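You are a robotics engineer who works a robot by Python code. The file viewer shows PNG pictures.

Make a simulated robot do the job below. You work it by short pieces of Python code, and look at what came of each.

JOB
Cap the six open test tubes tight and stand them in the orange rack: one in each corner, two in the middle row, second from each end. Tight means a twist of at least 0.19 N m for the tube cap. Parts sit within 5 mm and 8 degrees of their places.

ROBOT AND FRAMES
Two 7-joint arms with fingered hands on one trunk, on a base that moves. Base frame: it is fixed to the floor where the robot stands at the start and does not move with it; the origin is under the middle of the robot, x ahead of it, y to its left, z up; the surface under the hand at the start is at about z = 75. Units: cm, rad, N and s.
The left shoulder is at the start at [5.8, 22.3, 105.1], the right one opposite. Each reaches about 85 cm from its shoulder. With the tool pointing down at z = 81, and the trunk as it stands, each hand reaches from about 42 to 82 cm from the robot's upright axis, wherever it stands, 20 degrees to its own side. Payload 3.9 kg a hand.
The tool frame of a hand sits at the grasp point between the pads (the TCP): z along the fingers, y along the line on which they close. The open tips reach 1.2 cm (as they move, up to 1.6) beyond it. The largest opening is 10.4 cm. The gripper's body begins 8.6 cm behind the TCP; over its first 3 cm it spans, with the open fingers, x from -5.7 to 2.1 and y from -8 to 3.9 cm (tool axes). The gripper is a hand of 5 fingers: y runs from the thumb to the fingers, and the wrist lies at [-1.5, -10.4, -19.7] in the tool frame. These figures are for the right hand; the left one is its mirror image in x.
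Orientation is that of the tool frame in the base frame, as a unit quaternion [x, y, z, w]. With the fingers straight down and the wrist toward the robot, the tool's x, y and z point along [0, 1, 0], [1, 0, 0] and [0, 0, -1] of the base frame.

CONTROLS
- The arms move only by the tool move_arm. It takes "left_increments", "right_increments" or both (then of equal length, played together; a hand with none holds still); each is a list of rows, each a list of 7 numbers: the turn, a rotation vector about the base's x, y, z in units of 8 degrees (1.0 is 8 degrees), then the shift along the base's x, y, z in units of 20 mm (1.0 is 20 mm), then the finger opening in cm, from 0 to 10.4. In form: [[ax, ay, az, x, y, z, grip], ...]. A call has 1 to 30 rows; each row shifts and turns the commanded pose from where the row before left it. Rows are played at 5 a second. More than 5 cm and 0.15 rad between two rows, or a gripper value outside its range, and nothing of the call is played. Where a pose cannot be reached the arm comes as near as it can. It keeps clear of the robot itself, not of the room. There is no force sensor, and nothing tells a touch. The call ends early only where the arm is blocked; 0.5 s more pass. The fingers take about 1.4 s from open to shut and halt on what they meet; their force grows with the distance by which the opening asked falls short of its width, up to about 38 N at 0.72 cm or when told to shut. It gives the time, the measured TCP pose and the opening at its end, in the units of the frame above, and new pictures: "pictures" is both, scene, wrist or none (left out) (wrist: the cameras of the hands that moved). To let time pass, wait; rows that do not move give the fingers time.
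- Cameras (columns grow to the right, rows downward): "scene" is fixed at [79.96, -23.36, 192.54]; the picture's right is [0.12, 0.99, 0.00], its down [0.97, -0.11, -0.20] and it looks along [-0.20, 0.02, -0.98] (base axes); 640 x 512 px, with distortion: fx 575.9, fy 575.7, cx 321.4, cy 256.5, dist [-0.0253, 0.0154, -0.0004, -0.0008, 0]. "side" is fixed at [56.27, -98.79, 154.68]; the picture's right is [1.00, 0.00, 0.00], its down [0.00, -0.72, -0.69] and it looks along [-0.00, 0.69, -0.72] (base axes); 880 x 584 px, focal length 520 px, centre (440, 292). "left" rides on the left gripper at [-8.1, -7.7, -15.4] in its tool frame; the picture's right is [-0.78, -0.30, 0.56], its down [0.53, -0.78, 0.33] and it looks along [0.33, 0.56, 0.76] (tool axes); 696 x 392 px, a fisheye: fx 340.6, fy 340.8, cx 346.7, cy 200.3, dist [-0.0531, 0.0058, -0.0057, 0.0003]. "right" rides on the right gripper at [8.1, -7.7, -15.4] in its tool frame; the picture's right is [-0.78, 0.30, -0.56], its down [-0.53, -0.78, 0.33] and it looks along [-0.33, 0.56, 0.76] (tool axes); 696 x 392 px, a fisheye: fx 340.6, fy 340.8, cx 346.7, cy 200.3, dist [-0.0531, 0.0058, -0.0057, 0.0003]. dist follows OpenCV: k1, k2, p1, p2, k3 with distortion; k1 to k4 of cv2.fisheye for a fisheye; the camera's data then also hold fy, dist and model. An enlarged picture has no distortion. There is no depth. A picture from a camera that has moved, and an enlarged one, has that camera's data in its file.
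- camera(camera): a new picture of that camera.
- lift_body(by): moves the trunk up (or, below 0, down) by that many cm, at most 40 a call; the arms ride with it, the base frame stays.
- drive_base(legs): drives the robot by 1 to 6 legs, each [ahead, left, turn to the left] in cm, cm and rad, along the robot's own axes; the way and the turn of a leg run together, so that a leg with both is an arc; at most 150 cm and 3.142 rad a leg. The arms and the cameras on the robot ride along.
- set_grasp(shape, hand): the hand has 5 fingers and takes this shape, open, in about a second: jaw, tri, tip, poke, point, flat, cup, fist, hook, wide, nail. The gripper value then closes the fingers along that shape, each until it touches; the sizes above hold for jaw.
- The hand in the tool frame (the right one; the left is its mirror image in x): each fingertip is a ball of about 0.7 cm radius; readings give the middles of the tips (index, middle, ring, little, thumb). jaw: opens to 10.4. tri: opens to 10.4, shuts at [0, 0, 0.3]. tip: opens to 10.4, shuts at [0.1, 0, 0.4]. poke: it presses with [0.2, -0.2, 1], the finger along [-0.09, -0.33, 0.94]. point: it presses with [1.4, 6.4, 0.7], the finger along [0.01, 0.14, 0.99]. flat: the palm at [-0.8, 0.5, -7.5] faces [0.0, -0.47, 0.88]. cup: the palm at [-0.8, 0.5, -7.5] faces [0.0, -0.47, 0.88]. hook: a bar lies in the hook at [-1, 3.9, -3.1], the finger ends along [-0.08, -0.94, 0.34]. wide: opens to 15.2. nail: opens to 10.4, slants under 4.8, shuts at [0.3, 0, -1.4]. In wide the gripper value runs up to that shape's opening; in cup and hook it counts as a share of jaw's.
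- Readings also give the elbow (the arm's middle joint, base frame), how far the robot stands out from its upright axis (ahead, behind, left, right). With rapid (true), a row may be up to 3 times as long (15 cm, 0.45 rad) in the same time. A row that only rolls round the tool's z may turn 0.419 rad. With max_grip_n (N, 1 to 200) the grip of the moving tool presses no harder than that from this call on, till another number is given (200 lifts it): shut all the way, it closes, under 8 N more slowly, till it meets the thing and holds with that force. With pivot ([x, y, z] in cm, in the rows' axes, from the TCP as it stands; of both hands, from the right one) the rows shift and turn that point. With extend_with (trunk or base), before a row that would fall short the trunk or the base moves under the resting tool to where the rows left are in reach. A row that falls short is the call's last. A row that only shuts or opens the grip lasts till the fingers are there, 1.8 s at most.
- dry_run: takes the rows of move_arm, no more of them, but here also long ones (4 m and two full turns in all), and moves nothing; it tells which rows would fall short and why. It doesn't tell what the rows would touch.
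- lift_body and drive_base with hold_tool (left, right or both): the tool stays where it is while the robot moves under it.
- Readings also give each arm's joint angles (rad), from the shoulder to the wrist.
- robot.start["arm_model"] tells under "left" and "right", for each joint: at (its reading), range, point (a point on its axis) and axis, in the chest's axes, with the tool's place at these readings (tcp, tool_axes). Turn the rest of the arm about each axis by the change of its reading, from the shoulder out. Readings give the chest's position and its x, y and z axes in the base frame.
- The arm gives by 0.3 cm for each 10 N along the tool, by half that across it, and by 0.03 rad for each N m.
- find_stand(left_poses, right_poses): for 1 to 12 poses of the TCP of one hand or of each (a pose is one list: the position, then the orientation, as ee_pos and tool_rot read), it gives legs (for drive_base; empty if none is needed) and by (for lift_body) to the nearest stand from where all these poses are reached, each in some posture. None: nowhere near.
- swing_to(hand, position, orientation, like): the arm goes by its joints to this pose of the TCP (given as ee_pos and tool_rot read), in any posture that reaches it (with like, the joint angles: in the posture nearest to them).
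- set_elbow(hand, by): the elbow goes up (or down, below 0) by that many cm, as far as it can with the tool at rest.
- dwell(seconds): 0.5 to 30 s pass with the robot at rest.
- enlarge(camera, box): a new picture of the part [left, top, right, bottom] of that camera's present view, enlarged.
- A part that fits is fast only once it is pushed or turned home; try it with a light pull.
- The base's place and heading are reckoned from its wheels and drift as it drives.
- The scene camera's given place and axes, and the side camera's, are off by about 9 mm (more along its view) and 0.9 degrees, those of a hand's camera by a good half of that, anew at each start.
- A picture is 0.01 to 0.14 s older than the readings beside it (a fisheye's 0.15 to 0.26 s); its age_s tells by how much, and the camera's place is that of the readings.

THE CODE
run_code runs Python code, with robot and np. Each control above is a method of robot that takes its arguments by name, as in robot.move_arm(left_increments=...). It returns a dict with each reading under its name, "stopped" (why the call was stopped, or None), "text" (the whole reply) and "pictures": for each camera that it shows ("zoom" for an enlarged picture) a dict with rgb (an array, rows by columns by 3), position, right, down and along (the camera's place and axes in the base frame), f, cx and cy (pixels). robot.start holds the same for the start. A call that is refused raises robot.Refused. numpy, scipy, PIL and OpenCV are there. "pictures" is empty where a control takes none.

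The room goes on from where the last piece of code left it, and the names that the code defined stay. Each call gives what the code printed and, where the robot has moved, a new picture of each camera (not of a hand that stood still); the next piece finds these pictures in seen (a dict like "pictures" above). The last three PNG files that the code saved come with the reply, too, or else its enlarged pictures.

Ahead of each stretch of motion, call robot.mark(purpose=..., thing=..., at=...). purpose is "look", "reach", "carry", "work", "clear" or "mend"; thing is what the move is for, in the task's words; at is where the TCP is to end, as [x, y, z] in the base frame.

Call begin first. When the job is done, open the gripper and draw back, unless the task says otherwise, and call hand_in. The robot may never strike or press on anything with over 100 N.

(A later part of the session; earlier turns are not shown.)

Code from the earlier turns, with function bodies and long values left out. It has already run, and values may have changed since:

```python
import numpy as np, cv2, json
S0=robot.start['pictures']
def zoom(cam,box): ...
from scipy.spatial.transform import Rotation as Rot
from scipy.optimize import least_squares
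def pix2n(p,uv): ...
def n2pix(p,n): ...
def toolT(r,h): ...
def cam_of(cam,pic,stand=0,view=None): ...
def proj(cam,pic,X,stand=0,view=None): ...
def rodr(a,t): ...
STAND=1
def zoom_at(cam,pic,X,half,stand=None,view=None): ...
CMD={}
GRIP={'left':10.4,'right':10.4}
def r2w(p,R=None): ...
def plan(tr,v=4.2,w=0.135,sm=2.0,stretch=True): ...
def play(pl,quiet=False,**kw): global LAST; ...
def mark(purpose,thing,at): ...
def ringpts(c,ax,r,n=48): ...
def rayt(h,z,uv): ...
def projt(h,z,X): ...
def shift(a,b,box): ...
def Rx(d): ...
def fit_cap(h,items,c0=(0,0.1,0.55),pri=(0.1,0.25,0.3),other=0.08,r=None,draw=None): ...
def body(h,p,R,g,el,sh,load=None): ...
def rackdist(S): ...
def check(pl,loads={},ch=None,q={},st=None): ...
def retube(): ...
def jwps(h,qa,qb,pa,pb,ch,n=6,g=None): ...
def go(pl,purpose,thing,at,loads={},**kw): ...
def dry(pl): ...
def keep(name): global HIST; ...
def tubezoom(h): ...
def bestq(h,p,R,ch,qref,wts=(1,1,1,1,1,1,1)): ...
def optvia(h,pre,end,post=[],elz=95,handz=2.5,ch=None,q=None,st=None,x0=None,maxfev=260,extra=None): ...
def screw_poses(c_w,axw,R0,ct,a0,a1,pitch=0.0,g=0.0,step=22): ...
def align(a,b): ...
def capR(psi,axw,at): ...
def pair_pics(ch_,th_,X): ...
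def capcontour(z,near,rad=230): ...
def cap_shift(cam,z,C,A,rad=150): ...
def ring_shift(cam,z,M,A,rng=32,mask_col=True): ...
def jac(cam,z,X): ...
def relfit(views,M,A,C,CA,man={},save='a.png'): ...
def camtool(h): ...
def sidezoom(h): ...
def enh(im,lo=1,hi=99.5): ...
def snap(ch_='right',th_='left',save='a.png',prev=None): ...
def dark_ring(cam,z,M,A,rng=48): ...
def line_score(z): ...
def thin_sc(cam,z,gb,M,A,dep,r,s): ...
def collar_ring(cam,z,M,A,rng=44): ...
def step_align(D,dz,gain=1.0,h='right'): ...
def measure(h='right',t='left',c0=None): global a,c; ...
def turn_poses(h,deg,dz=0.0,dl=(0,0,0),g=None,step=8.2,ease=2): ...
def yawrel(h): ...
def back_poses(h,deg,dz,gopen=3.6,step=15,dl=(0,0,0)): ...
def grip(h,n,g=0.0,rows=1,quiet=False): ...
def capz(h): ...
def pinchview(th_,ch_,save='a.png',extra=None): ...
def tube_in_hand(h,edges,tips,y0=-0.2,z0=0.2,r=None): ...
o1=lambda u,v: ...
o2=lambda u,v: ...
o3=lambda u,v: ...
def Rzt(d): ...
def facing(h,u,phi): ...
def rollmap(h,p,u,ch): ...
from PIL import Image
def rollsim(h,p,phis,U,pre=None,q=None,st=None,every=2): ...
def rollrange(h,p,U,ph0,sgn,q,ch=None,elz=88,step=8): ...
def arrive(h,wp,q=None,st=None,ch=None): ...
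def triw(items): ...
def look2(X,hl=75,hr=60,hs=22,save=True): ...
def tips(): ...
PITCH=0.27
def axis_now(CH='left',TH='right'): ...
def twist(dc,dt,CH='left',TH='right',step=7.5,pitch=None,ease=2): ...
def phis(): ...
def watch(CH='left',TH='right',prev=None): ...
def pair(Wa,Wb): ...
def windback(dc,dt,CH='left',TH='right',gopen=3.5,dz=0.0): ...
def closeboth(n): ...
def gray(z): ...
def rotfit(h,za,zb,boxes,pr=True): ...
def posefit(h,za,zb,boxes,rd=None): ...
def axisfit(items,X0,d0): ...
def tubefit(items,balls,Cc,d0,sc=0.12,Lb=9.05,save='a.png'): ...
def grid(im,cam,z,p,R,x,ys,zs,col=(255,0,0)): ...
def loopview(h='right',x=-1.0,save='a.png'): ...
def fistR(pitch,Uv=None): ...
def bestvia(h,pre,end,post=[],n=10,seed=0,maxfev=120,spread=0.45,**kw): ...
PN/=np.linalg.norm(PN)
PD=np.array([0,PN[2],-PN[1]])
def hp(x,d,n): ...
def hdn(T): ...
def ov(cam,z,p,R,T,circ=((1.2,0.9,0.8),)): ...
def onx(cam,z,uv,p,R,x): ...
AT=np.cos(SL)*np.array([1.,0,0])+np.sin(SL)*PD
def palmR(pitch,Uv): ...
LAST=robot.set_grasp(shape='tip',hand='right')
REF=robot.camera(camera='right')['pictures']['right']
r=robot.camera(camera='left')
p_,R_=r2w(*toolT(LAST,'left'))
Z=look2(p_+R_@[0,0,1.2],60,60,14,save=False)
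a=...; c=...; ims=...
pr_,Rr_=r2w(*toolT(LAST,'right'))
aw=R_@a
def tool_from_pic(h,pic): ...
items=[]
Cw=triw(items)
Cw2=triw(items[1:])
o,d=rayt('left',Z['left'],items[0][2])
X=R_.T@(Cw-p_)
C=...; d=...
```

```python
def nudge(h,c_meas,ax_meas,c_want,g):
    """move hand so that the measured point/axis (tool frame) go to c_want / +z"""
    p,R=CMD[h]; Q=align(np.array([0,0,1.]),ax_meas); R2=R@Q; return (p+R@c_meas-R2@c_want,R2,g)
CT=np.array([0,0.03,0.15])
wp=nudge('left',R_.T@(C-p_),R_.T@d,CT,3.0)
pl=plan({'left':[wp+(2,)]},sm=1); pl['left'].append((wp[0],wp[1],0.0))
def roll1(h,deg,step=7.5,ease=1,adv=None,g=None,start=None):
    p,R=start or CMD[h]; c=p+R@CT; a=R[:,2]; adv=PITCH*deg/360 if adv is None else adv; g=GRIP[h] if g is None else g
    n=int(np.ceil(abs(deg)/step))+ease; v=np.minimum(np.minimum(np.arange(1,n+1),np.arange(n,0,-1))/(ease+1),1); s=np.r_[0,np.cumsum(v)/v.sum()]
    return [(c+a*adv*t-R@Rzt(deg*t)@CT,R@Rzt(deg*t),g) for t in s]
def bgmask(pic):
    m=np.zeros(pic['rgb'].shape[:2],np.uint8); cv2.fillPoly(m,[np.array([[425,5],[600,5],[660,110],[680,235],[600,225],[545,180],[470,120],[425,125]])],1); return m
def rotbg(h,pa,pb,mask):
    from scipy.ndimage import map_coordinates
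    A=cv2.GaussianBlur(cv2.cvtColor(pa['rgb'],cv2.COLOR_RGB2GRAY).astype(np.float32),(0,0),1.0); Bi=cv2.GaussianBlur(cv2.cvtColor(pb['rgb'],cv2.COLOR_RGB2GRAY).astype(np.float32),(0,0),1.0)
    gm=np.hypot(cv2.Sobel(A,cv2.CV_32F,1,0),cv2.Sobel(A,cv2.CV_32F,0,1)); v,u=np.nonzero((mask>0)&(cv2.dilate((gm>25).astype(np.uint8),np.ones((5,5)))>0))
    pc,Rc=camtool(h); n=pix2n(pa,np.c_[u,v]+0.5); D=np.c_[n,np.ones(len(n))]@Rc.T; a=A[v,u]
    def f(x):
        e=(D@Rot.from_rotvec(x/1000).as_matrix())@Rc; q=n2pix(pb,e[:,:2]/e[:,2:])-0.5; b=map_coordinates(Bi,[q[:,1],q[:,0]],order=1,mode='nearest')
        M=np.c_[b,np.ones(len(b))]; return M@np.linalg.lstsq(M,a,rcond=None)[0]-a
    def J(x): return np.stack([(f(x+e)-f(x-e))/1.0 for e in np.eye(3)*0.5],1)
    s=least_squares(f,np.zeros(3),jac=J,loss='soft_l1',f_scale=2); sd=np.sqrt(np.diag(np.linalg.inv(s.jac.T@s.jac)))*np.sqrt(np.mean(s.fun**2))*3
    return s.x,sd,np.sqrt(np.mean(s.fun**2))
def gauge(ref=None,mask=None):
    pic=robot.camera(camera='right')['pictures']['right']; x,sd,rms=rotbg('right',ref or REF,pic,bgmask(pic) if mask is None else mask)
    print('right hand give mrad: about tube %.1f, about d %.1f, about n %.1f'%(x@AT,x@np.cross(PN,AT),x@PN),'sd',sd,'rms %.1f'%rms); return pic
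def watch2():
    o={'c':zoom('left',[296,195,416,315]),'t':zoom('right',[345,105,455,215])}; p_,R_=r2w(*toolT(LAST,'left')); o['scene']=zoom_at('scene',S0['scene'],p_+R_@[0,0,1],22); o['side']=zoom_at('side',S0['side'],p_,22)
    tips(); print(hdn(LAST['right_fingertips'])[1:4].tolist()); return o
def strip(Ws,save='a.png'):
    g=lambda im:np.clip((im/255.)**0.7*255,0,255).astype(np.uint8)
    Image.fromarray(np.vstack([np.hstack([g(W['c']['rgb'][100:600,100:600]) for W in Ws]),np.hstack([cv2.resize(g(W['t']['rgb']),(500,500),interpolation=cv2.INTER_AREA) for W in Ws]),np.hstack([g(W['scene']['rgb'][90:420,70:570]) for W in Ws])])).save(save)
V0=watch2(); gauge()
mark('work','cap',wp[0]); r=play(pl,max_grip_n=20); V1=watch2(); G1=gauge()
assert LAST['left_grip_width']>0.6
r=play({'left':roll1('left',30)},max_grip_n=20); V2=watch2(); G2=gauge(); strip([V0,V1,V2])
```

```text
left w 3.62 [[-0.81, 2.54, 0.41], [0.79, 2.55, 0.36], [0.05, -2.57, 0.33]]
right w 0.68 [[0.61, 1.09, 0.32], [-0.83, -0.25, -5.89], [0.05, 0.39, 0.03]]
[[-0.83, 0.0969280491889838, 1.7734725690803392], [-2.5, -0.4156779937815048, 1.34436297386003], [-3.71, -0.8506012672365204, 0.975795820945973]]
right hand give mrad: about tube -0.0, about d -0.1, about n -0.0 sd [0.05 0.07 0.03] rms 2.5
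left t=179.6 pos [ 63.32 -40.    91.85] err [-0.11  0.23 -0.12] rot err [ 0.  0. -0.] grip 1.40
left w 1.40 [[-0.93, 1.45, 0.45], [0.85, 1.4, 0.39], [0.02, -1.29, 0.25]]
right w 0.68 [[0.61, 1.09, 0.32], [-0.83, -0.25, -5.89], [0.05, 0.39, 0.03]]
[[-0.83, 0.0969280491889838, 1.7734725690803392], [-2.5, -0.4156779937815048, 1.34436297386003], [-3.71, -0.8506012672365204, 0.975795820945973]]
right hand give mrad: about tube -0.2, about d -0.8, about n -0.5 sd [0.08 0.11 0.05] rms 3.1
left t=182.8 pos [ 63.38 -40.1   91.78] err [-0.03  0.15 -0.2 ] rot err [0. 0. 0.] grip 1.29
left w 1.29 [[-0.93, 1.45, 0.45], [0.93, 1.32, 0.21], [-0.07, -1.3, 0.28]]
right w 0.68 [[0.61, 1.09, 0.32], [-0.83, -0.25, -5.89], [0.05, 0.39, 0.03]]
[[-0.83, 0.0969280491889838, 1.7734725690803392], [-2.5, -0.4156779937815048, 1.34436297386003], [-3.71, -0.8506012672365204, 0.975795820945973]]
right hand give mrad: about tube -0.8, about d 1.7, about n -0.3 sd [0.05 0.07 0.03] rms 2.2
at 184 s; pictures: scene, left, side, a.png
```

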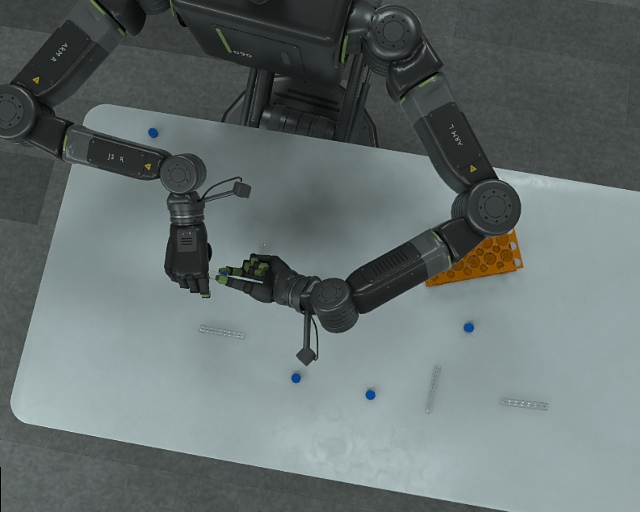

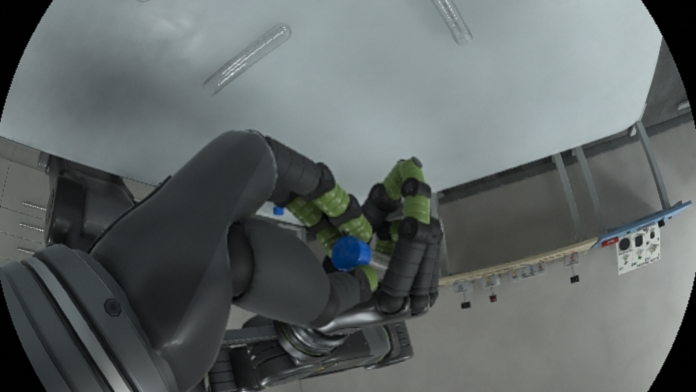

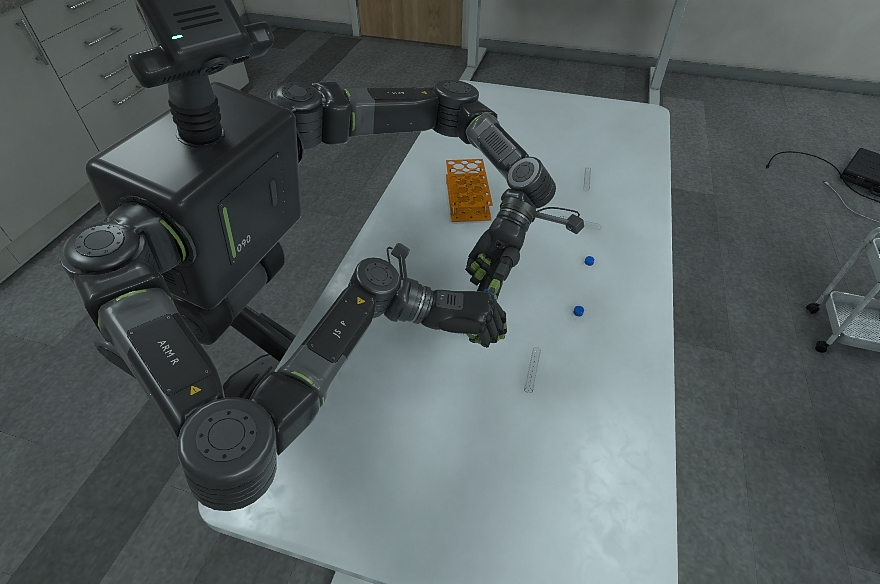

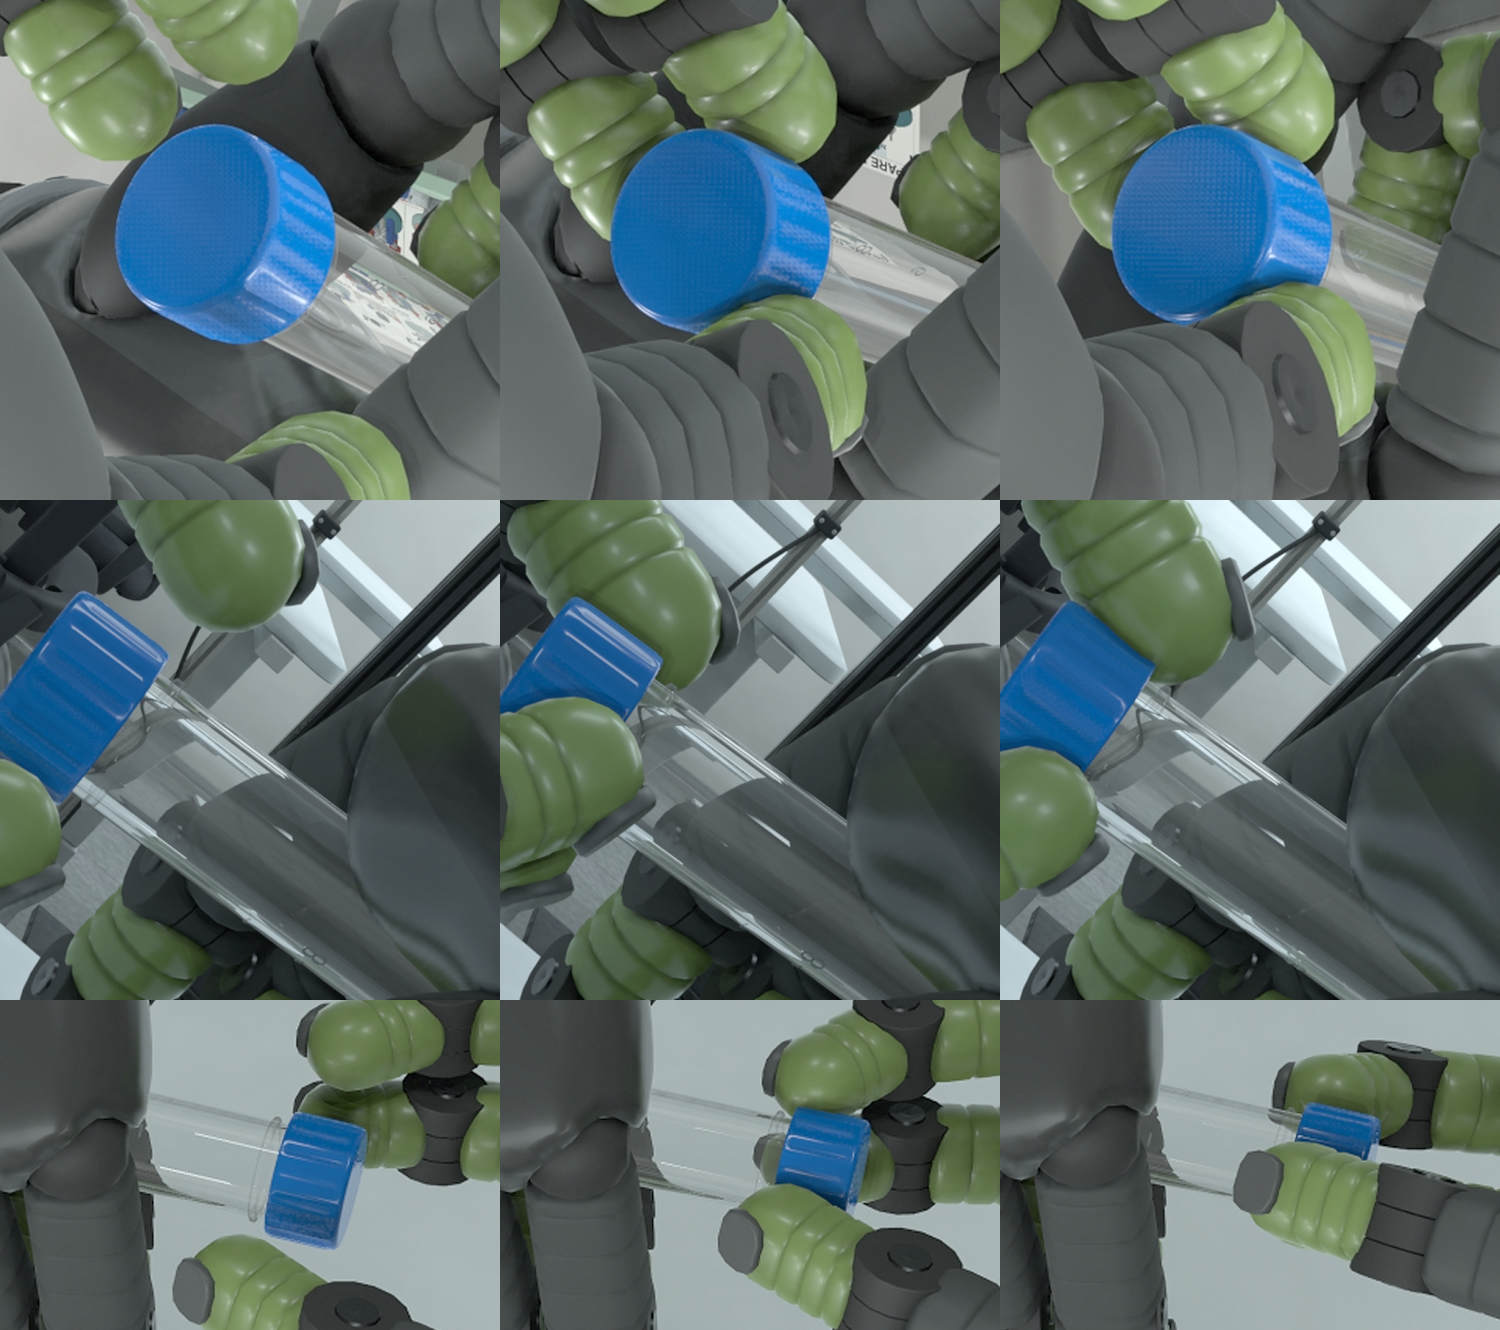

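```python
za=zoom('right',[385,165,455,235]); zb=zoom('left',[345,235,415,305]); zc=zoom_at('side',S0['side'],r2w(toolT(LAST,'right')[0])+Rr_@hp(-4.5,0,0.3),12)
g=lambda im:np.clip((im/255.)**0.55*255,0,255).astype(np.uint8)
Image.fromarray(np.hstack([g(za['rgb']),g(zb['rgb'])])).save('a.png'); Image.fromarray(np.hstack([enh(g(V1['t']['rgb'][396:,300:]),1,97),enh(g(V2['t']['rgb'][396:,300:]),1,97)])).resize((1584,600),Image.BICUBIC).save('b.png')
```

```text
at 186 s; pictures: a.png, b.png
```

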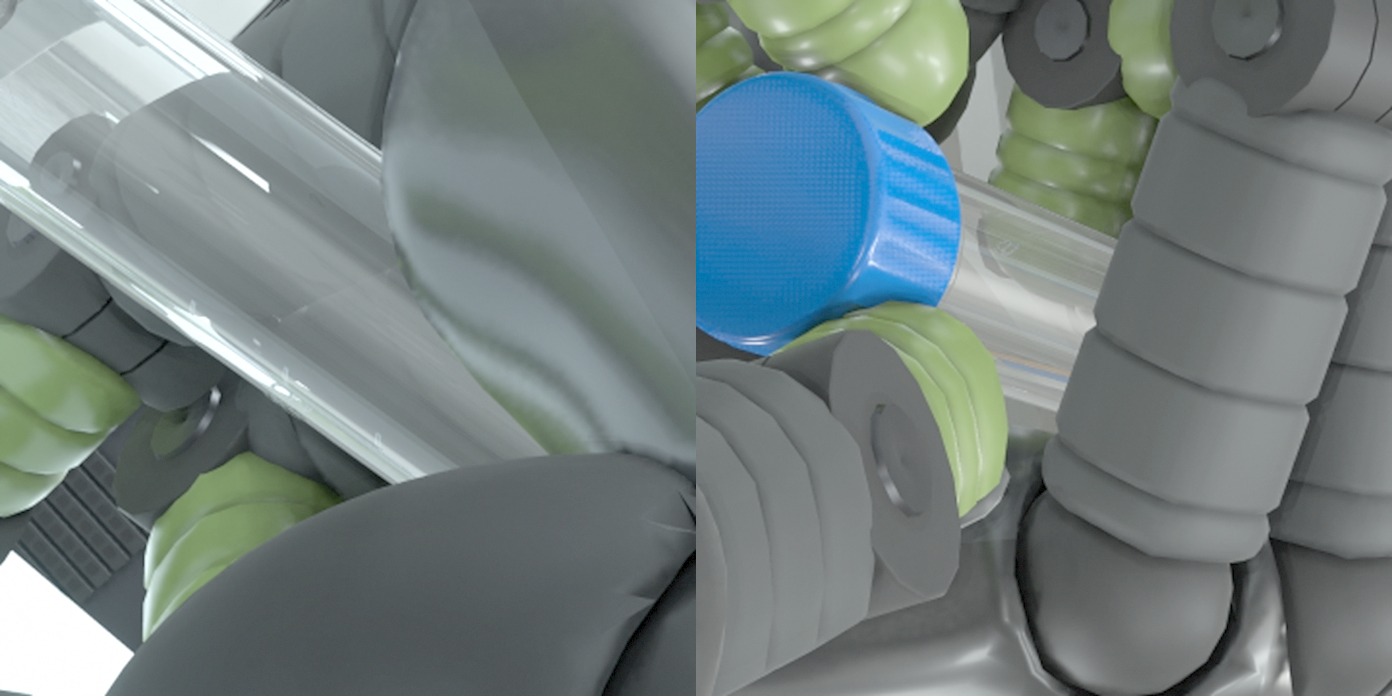

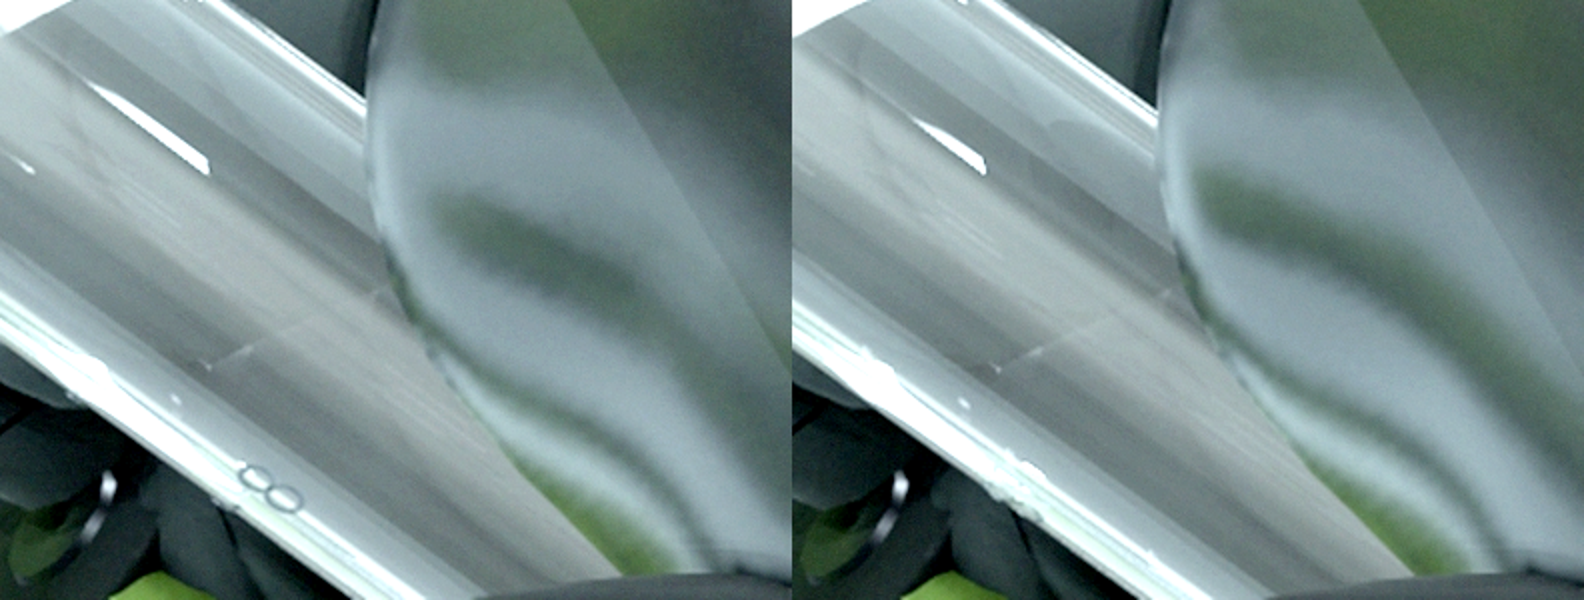

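```python
def lean(deg,e=(-0.55,0.83),Lb=8.7,rows=3):
    p,R=CMD['left']; Rr=CMD['right'][1]; ew=Rr@(e[0]*np.cross(PN,AT)+e[1]*PN); a=-R[:,2]; tail=p+R@CT-a*Lb; k=np.cross(a,ew); k/=np.linalg.norm(k)
    return [(tail+rodr(k,np.radians(deg*t))@(p-tail),rodr(k,np.radians(deg*t))@R,GRIP['left']) for t in np.linspace(0,1,rows+1)]
mark('work','cap',CMD['left'][0]); r=play({'left':lean(4)},max_grip_n=20); V3=watch2(); G3=gauge()
assert LAST['left_grip_width']>0.6
r=play({'left':roll1('left',25,adv=0)},max_grip_n=20); V4=watch2(); G4=gauge(); strip([V2,V3,V4])
```

```text
left t=187.4 pos [ 63.11 -40.1   91.09] err [ 0.04  0.12 -0.37] rot err [-0.    0.01 -0.  ] grip 1.35
left w 1.35 [[-0.79, 1.29, 0.39], [0.95, 1.32, 0.32], [-0.01, -1.28, 0.29]]
right w 0.68 [[0.61, 1.09, 0.32], [-0.88, -0.31, -5.78], [0.05, 0.39, 0.03]]
[[-0.88, 0.09582545504102188, 1.8987673586214242], [-2.5, -0.4156779937815048, 1.34436297386003], [-3.74, -0.7265093076750294, 0.9321932341856757]]
right hand give mrad: about tube -1.7, about d 2.5, about n -1.5 sd [0.07 0.1  0.04] rms 2.6
left t=190.4 pos [ 63.06 -40.08  91.14] err [-0.    0.14 -0.32] rot err [-0.01  0.    0.  ] grip 1.22
left w 1.22 [[-0.93, 1.3, 0.42], [0.88, 1.33, 0.33], [-0.23, -1.35, 0.32]]
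right w 0.68 [[0.61, 1.09, 0.32], [-0.88, -0.31, -5.78], [0.05, 0.39, 0.03]]
[[-0.88, 0.09582545504102188, 1.8987673586214242], [-2.5, -0.4156779937815048, 1.34436297386003], [-3.74, -0.7265093076750294, 0.9321932341856757]]
right hand give mrad: about tube -1.8, about d 3.3, about n -1.1 sd [0.06 0.07 0.03] rms 2.2
at 191 s; pictures: scene, left, side, a.png
```

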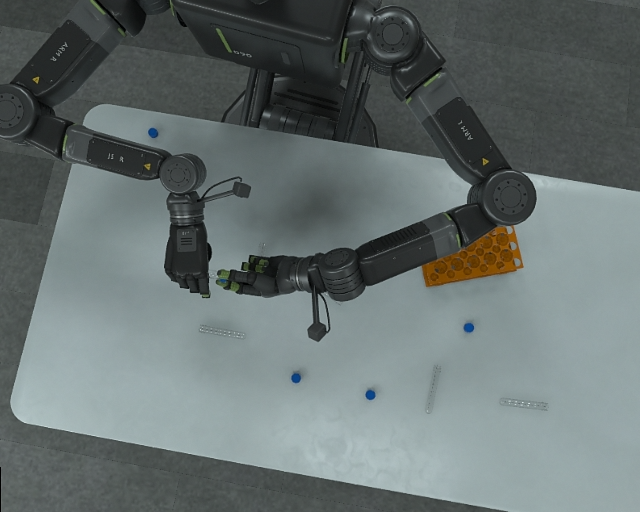

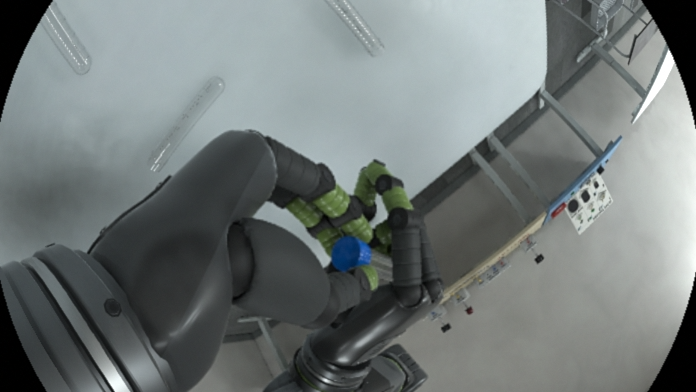

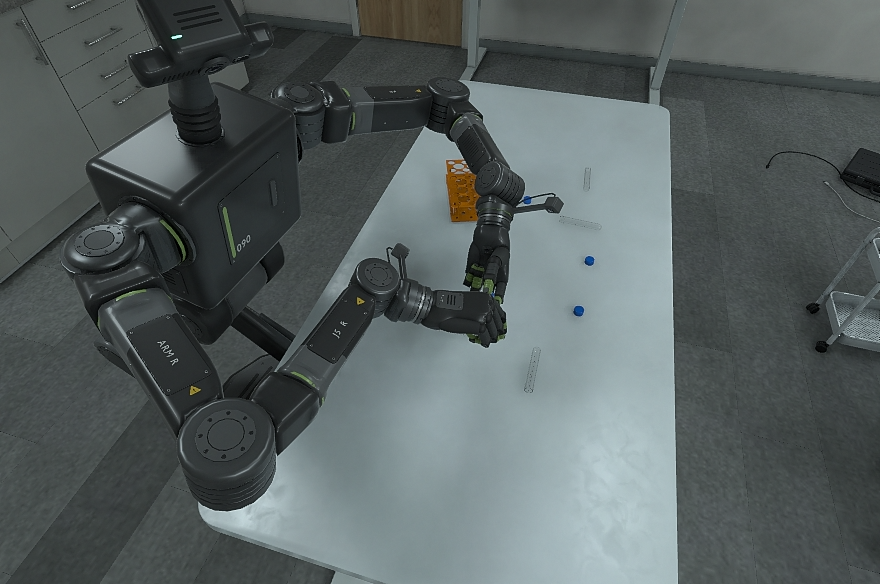

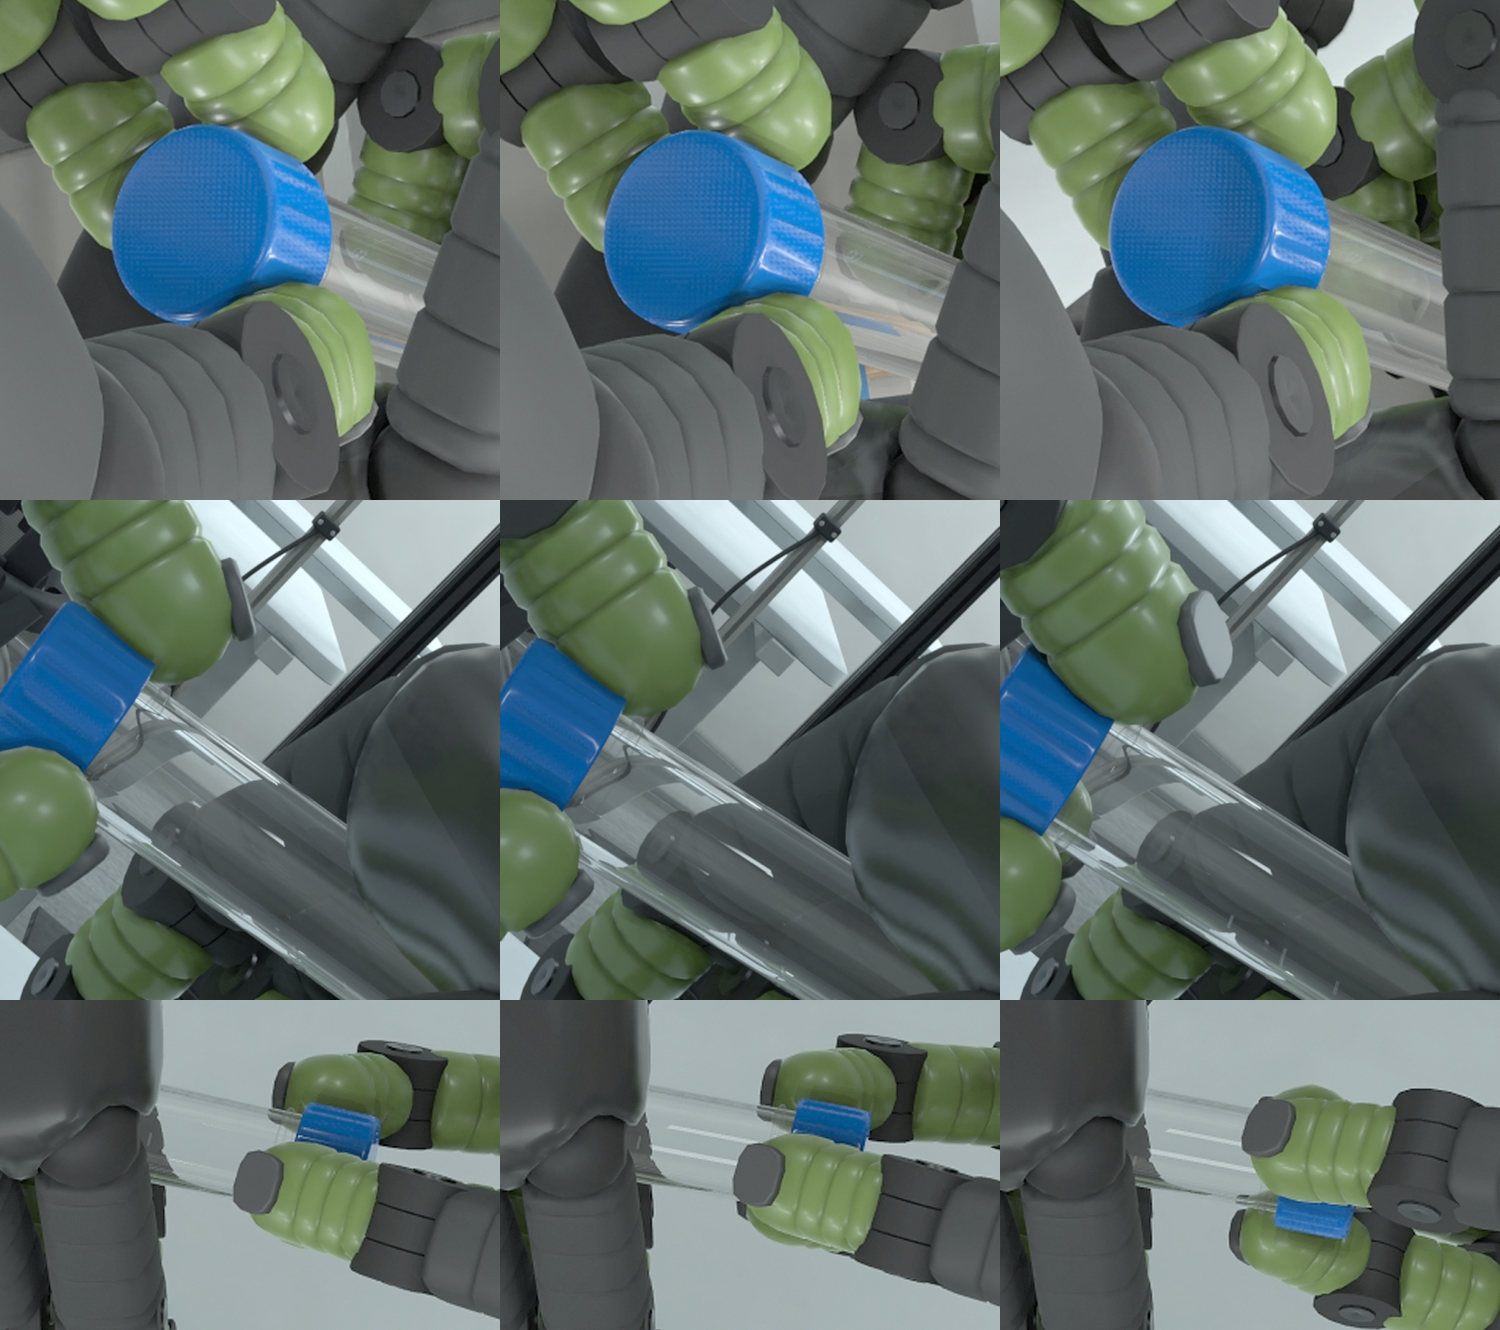

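```python
im=cv2.resize(REF['rgb'][90:150,470:540],None,fx=10,fy=10,interpolation=cv2.INTER_CUBIC); Image.fromarray(im).save('a.png')
print(robot.start['arm_model'].keys()); print({k:(v if k!='joints' else None) for k,v in robot.start['arm_model']['right'].items()})
```

```text
dict_keys(['left', 'right'])
{'at': [0.49445, 1.97746, 0.23789, 2.31605, 1.79333, -1.23709, 0.82083], 'range': [[-1.15192, 2.96706], [-0.40143, 2.56563], [-2.56563, 2.56563], [0.03491, 2.51327], [-2.86234, 2.86234], [-2.00713, 2.00713], [-3.00197, 3.00197]], 'point': [[3.85, -15.22, 0.06], [3.85, -22.17, 0.07], [1.99, -31.2, 3.5], [-0.82, -52.06, 12.81], [6.51, -46.59, 16.56], [20.49, -32.37, 21.55], [24.5, -32.38, 17.78]], 'axis': [[-0.0002, -1.0, 0.0012], [-0.8796, -0.0004, -0.4757], [-0.1883, -0.918, 0.349], [-0.6318, 0.3853, 0.6725], [0.6803, 0.6915, 0.2429], [0.5018, -0.681, 0.5333], [0.7275, -0.0012, -0.6861]], 'slides': [False, False, False, False, False, False, False], 'tcp': [34.11, -30.9, 3.87], 'tool_axes': [[0.0003, 1.0, -0.0014], [0.9858, -0.0001, 0.1682], [0.1682, -0.0014, -0.9858]]}
at 191 s; pictures: a.png
```

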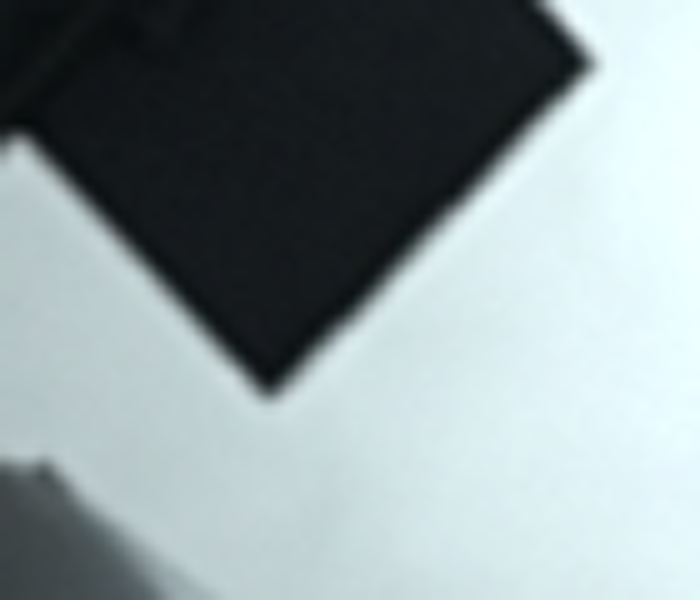

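```python
mark('work','cap',CMD['left'][0]); r=play({'left':lean(4)},max_grip_n=20); V5=watch2(); G5=gauge()
p_,R_=r2w(*toolT(LAST,'left')); pr_,Rr_=r2w(*toolT(LAST,'right')); print('cap',hdn(Rr_.T@(p_+R_@CT-pr_)),'tail by left axis',hdn(Rr_.T@(p_+R_@(CT+[0,0,8.7])-pr_)))
strip([V3,V4,V5])
zc=zoom_at('side',S0['side'],pr_+Rr_@hp(-4.5,0,0.3),14); Image.fromarray(g(zc['rgb'])).save('b.png')
```

```text
left t=192.7 pos [ 62.75 -40.01  90.78] err [ 0.03  0.22 -0.17] rot err [-0.  0. -0.] grip 1.19
left w 1.19 [[-0.77, 1.25, 0.37], [0.88, 1.33, 0.33], [-0.01, -1.3, 0.29]]
right w 0.68 [[0.61, 1.09, 0.32], [-0.85, -0.46, -5.86], [0.05, 0.39, 0.03]]
[[-0.85, -0.0741745154083227, 1.898867594453057], [-2.5, -0.4156779937815048, 1.34436297386003], [-3.74, -0.7265093076750294, 0.9321932341856757]]
right hand give mrad: about tube -2.0, about d 1.3, about n -2.2 sd [0.16 0.25 0.11] rms 5.4
cap [[4.23 1.75 1.9 ]] tail by left axis [[-4.17  0.43  0.05]]
at 196 s; pictures: scene, left, side, a.png, b.png
```

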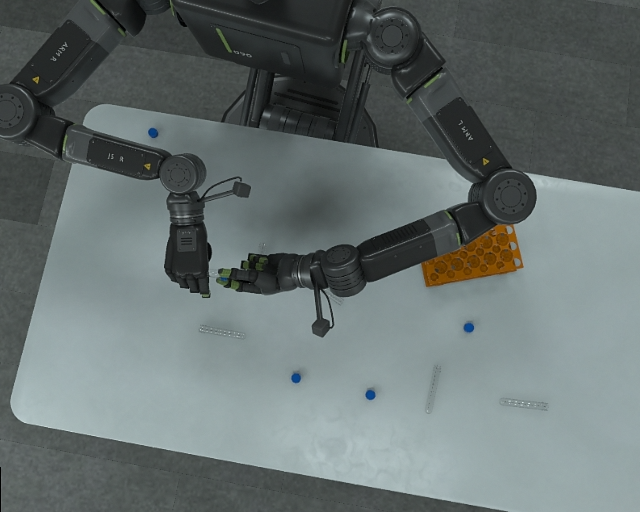

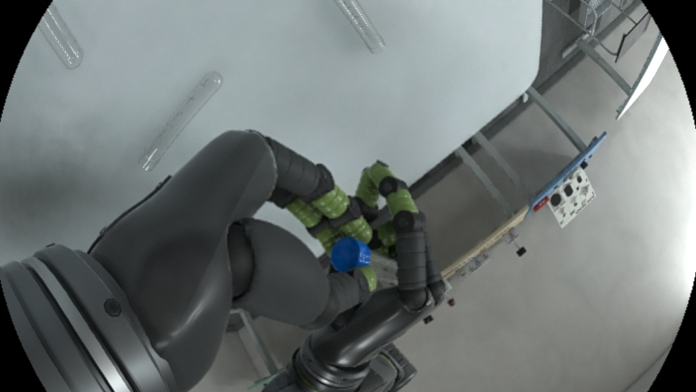

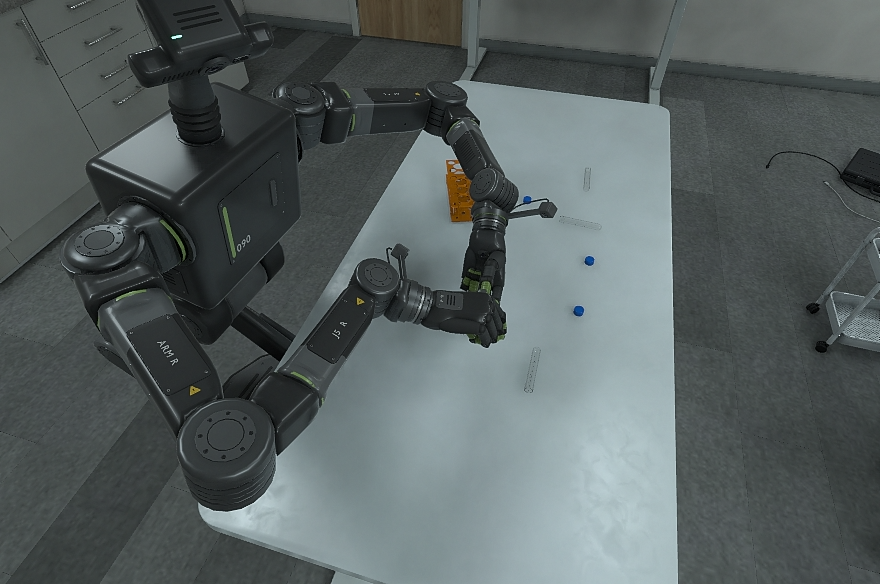

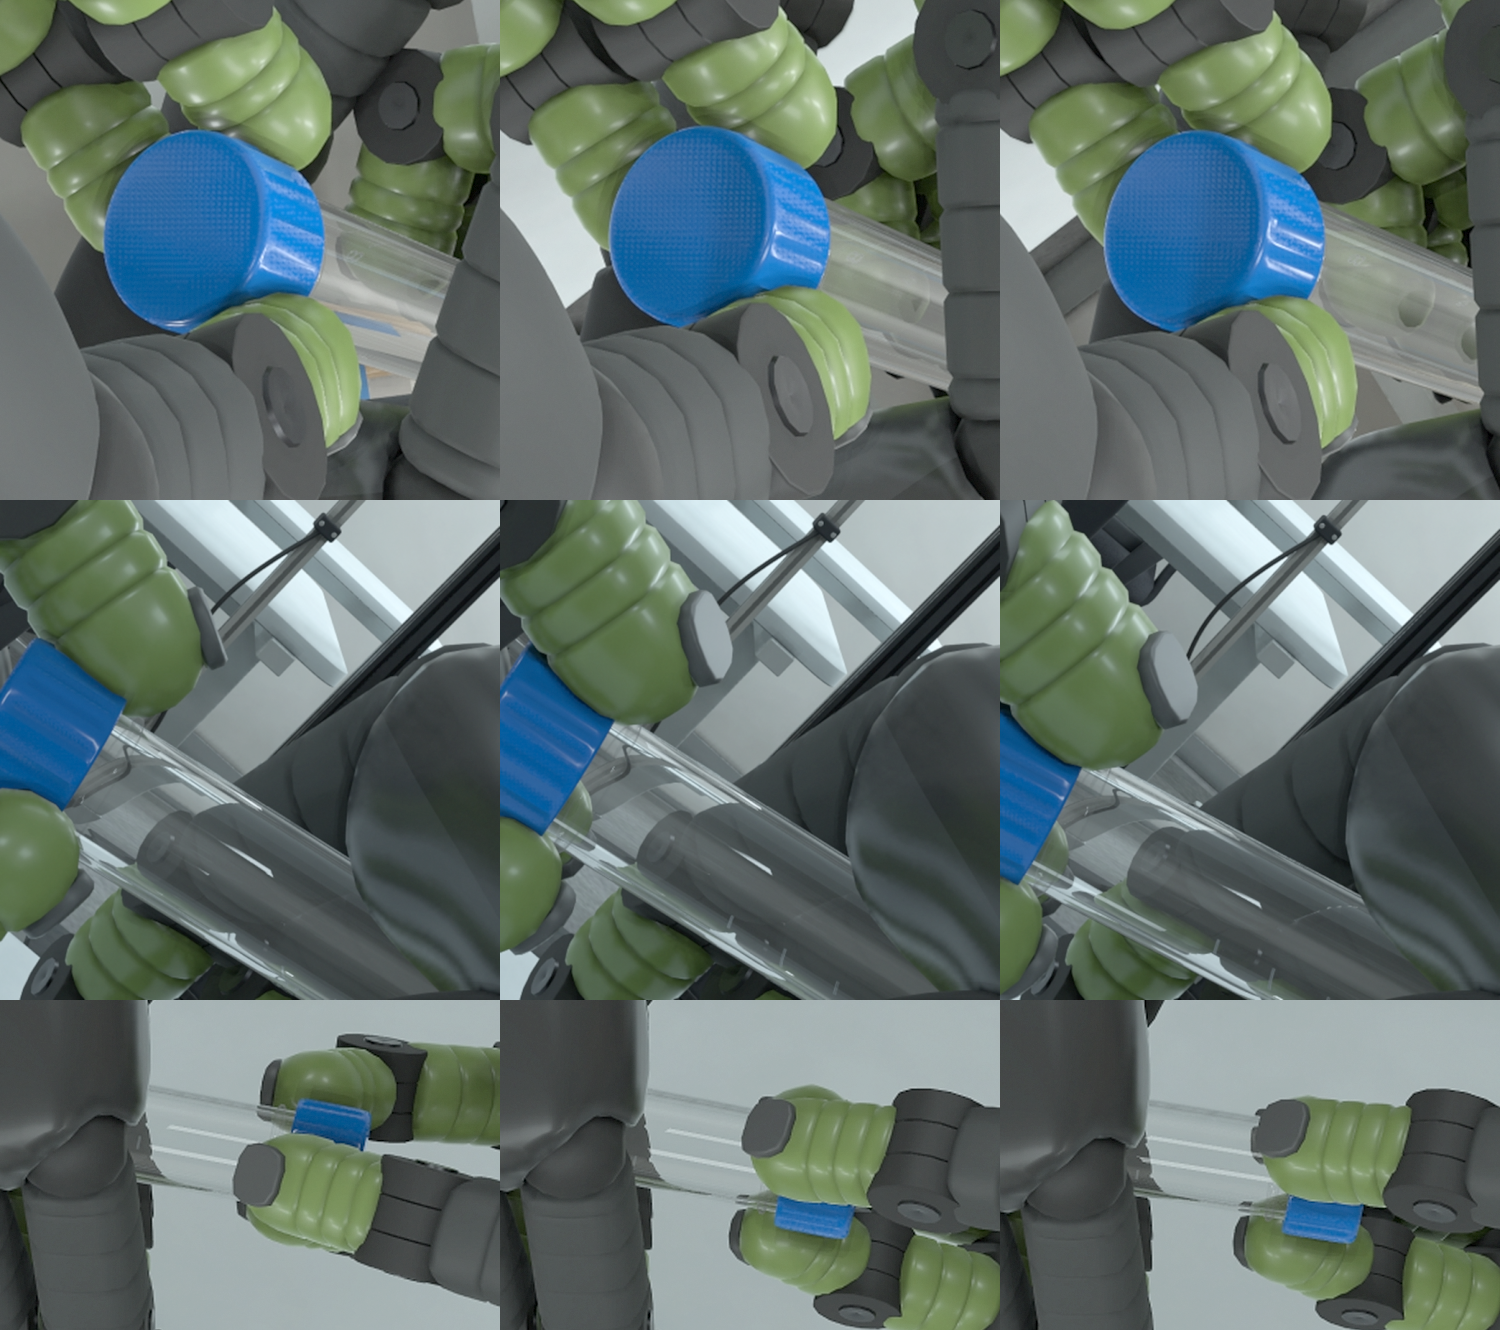

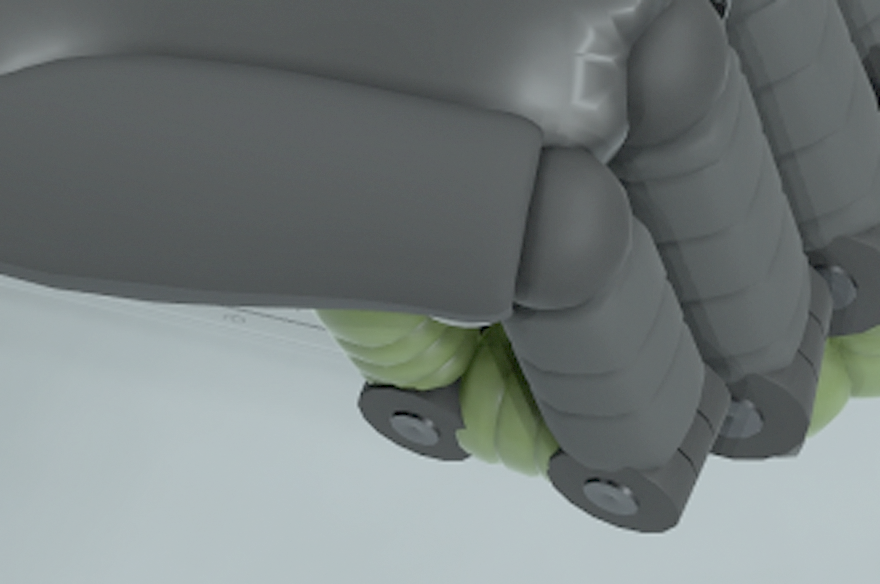

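```python
def setaxis(capH,tailH,rows=4):
    """put the left hand's grip centre and axis on a line given in the right hand's (x,d,n)"""
    p,R=CMD['left']; pa,Ra=toolT(LAST,'left'); pr,Rr=toolT(LAST,'right'); c=pr+Rr@hp(*capH); t=pr+Rr@hp(*tailH); a=(t-c)/np.linalg.norm(t-c)
    Q=align(Ra[:,2],a); R2=Q@R; c2=p+R@CT+(c-(pa+Ra@CT)); return plan({'left':[(c2-R2@CT,R2,None,rows)]},sm=1)
def plate():
    pr_,Rr_=r2w(*toolT(RD0,'right')); X=pr_+Rr_@hp(-1.2,-3,-2.7); return [zoom_at('scene',S0['scene'],X,30),zoom_at('side',S0['side'],X,30)],X
RD0=LAST; PL0,XP=plate()
def platemove(PLa,PLb):
    J=[];b=[]
    for cam,za,zb in zip(('scene','side'),PLa,PLb):
        u=proj(cam,za,XP,STAND)[0].astype(int); s,q=shift(za,zb,[u[0]-70,u[1]-70,u[0]+70,u[1]+70]); J.append(jac(cam,za,XP)); b.append(s)
    J=np.vstack(J); b=np.concatenate(b); x=np.linalg.lstsq(J,b,rcond=None)[0]; Rr_=r2w(*toolT(RD0,'right'))[1]; t=Rr_.T@x
    print('right hand moved (x,d,n) cm %.3f %.3f %.3f'%(t[0],t@PD,t@PN),'resid',J@x-b)
pl=setaxis((4.15,2.85,1.0),(-4.0,-0.1,0.15),5); mark('work','cap',pl['left'][-1][0]); r=play(pl,max_grip_n=20); V6=watch2(); G6=gauge(); PL1,_=plate(); platemove(PL0,PL1)
strip([V5,V6])
```

```text
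left t=199.7 pos [ 63.83 -40.07  91.66] err [ 0.02  0.32 -0.25] rot err [-0.    0.01 -0.  ] grip 1.18
left w 1.18 [[-0.77, 1.25, 0.37], [0.99, 1.39, 0.44], [0.11, -1.21, 0.29]]
right w 0.68 [[0.53, 1.2, 0.4], [-0.95, -0.22, -5.91], [0.05, 0.39, 0.03]]
[[-0.95, 0.11396814056657126, 1.7416978104527197], [-2.5, -0.4156779937815048, 1.34436297386003], [-3.74, -0.7265093076750294, 0.9321932341856757]]
right hand give mrad: about tube 2.6, about d 4.7, about n 2.1 sd [0.06 0.08 0.03] rms 2.3
right hand moved (x,d,n) cm -0.001 0.085 -0.126 resid [ 0.01 -0.1   0.07  0.02]
at 201 s; pictures: scene, left, side, a.png
```

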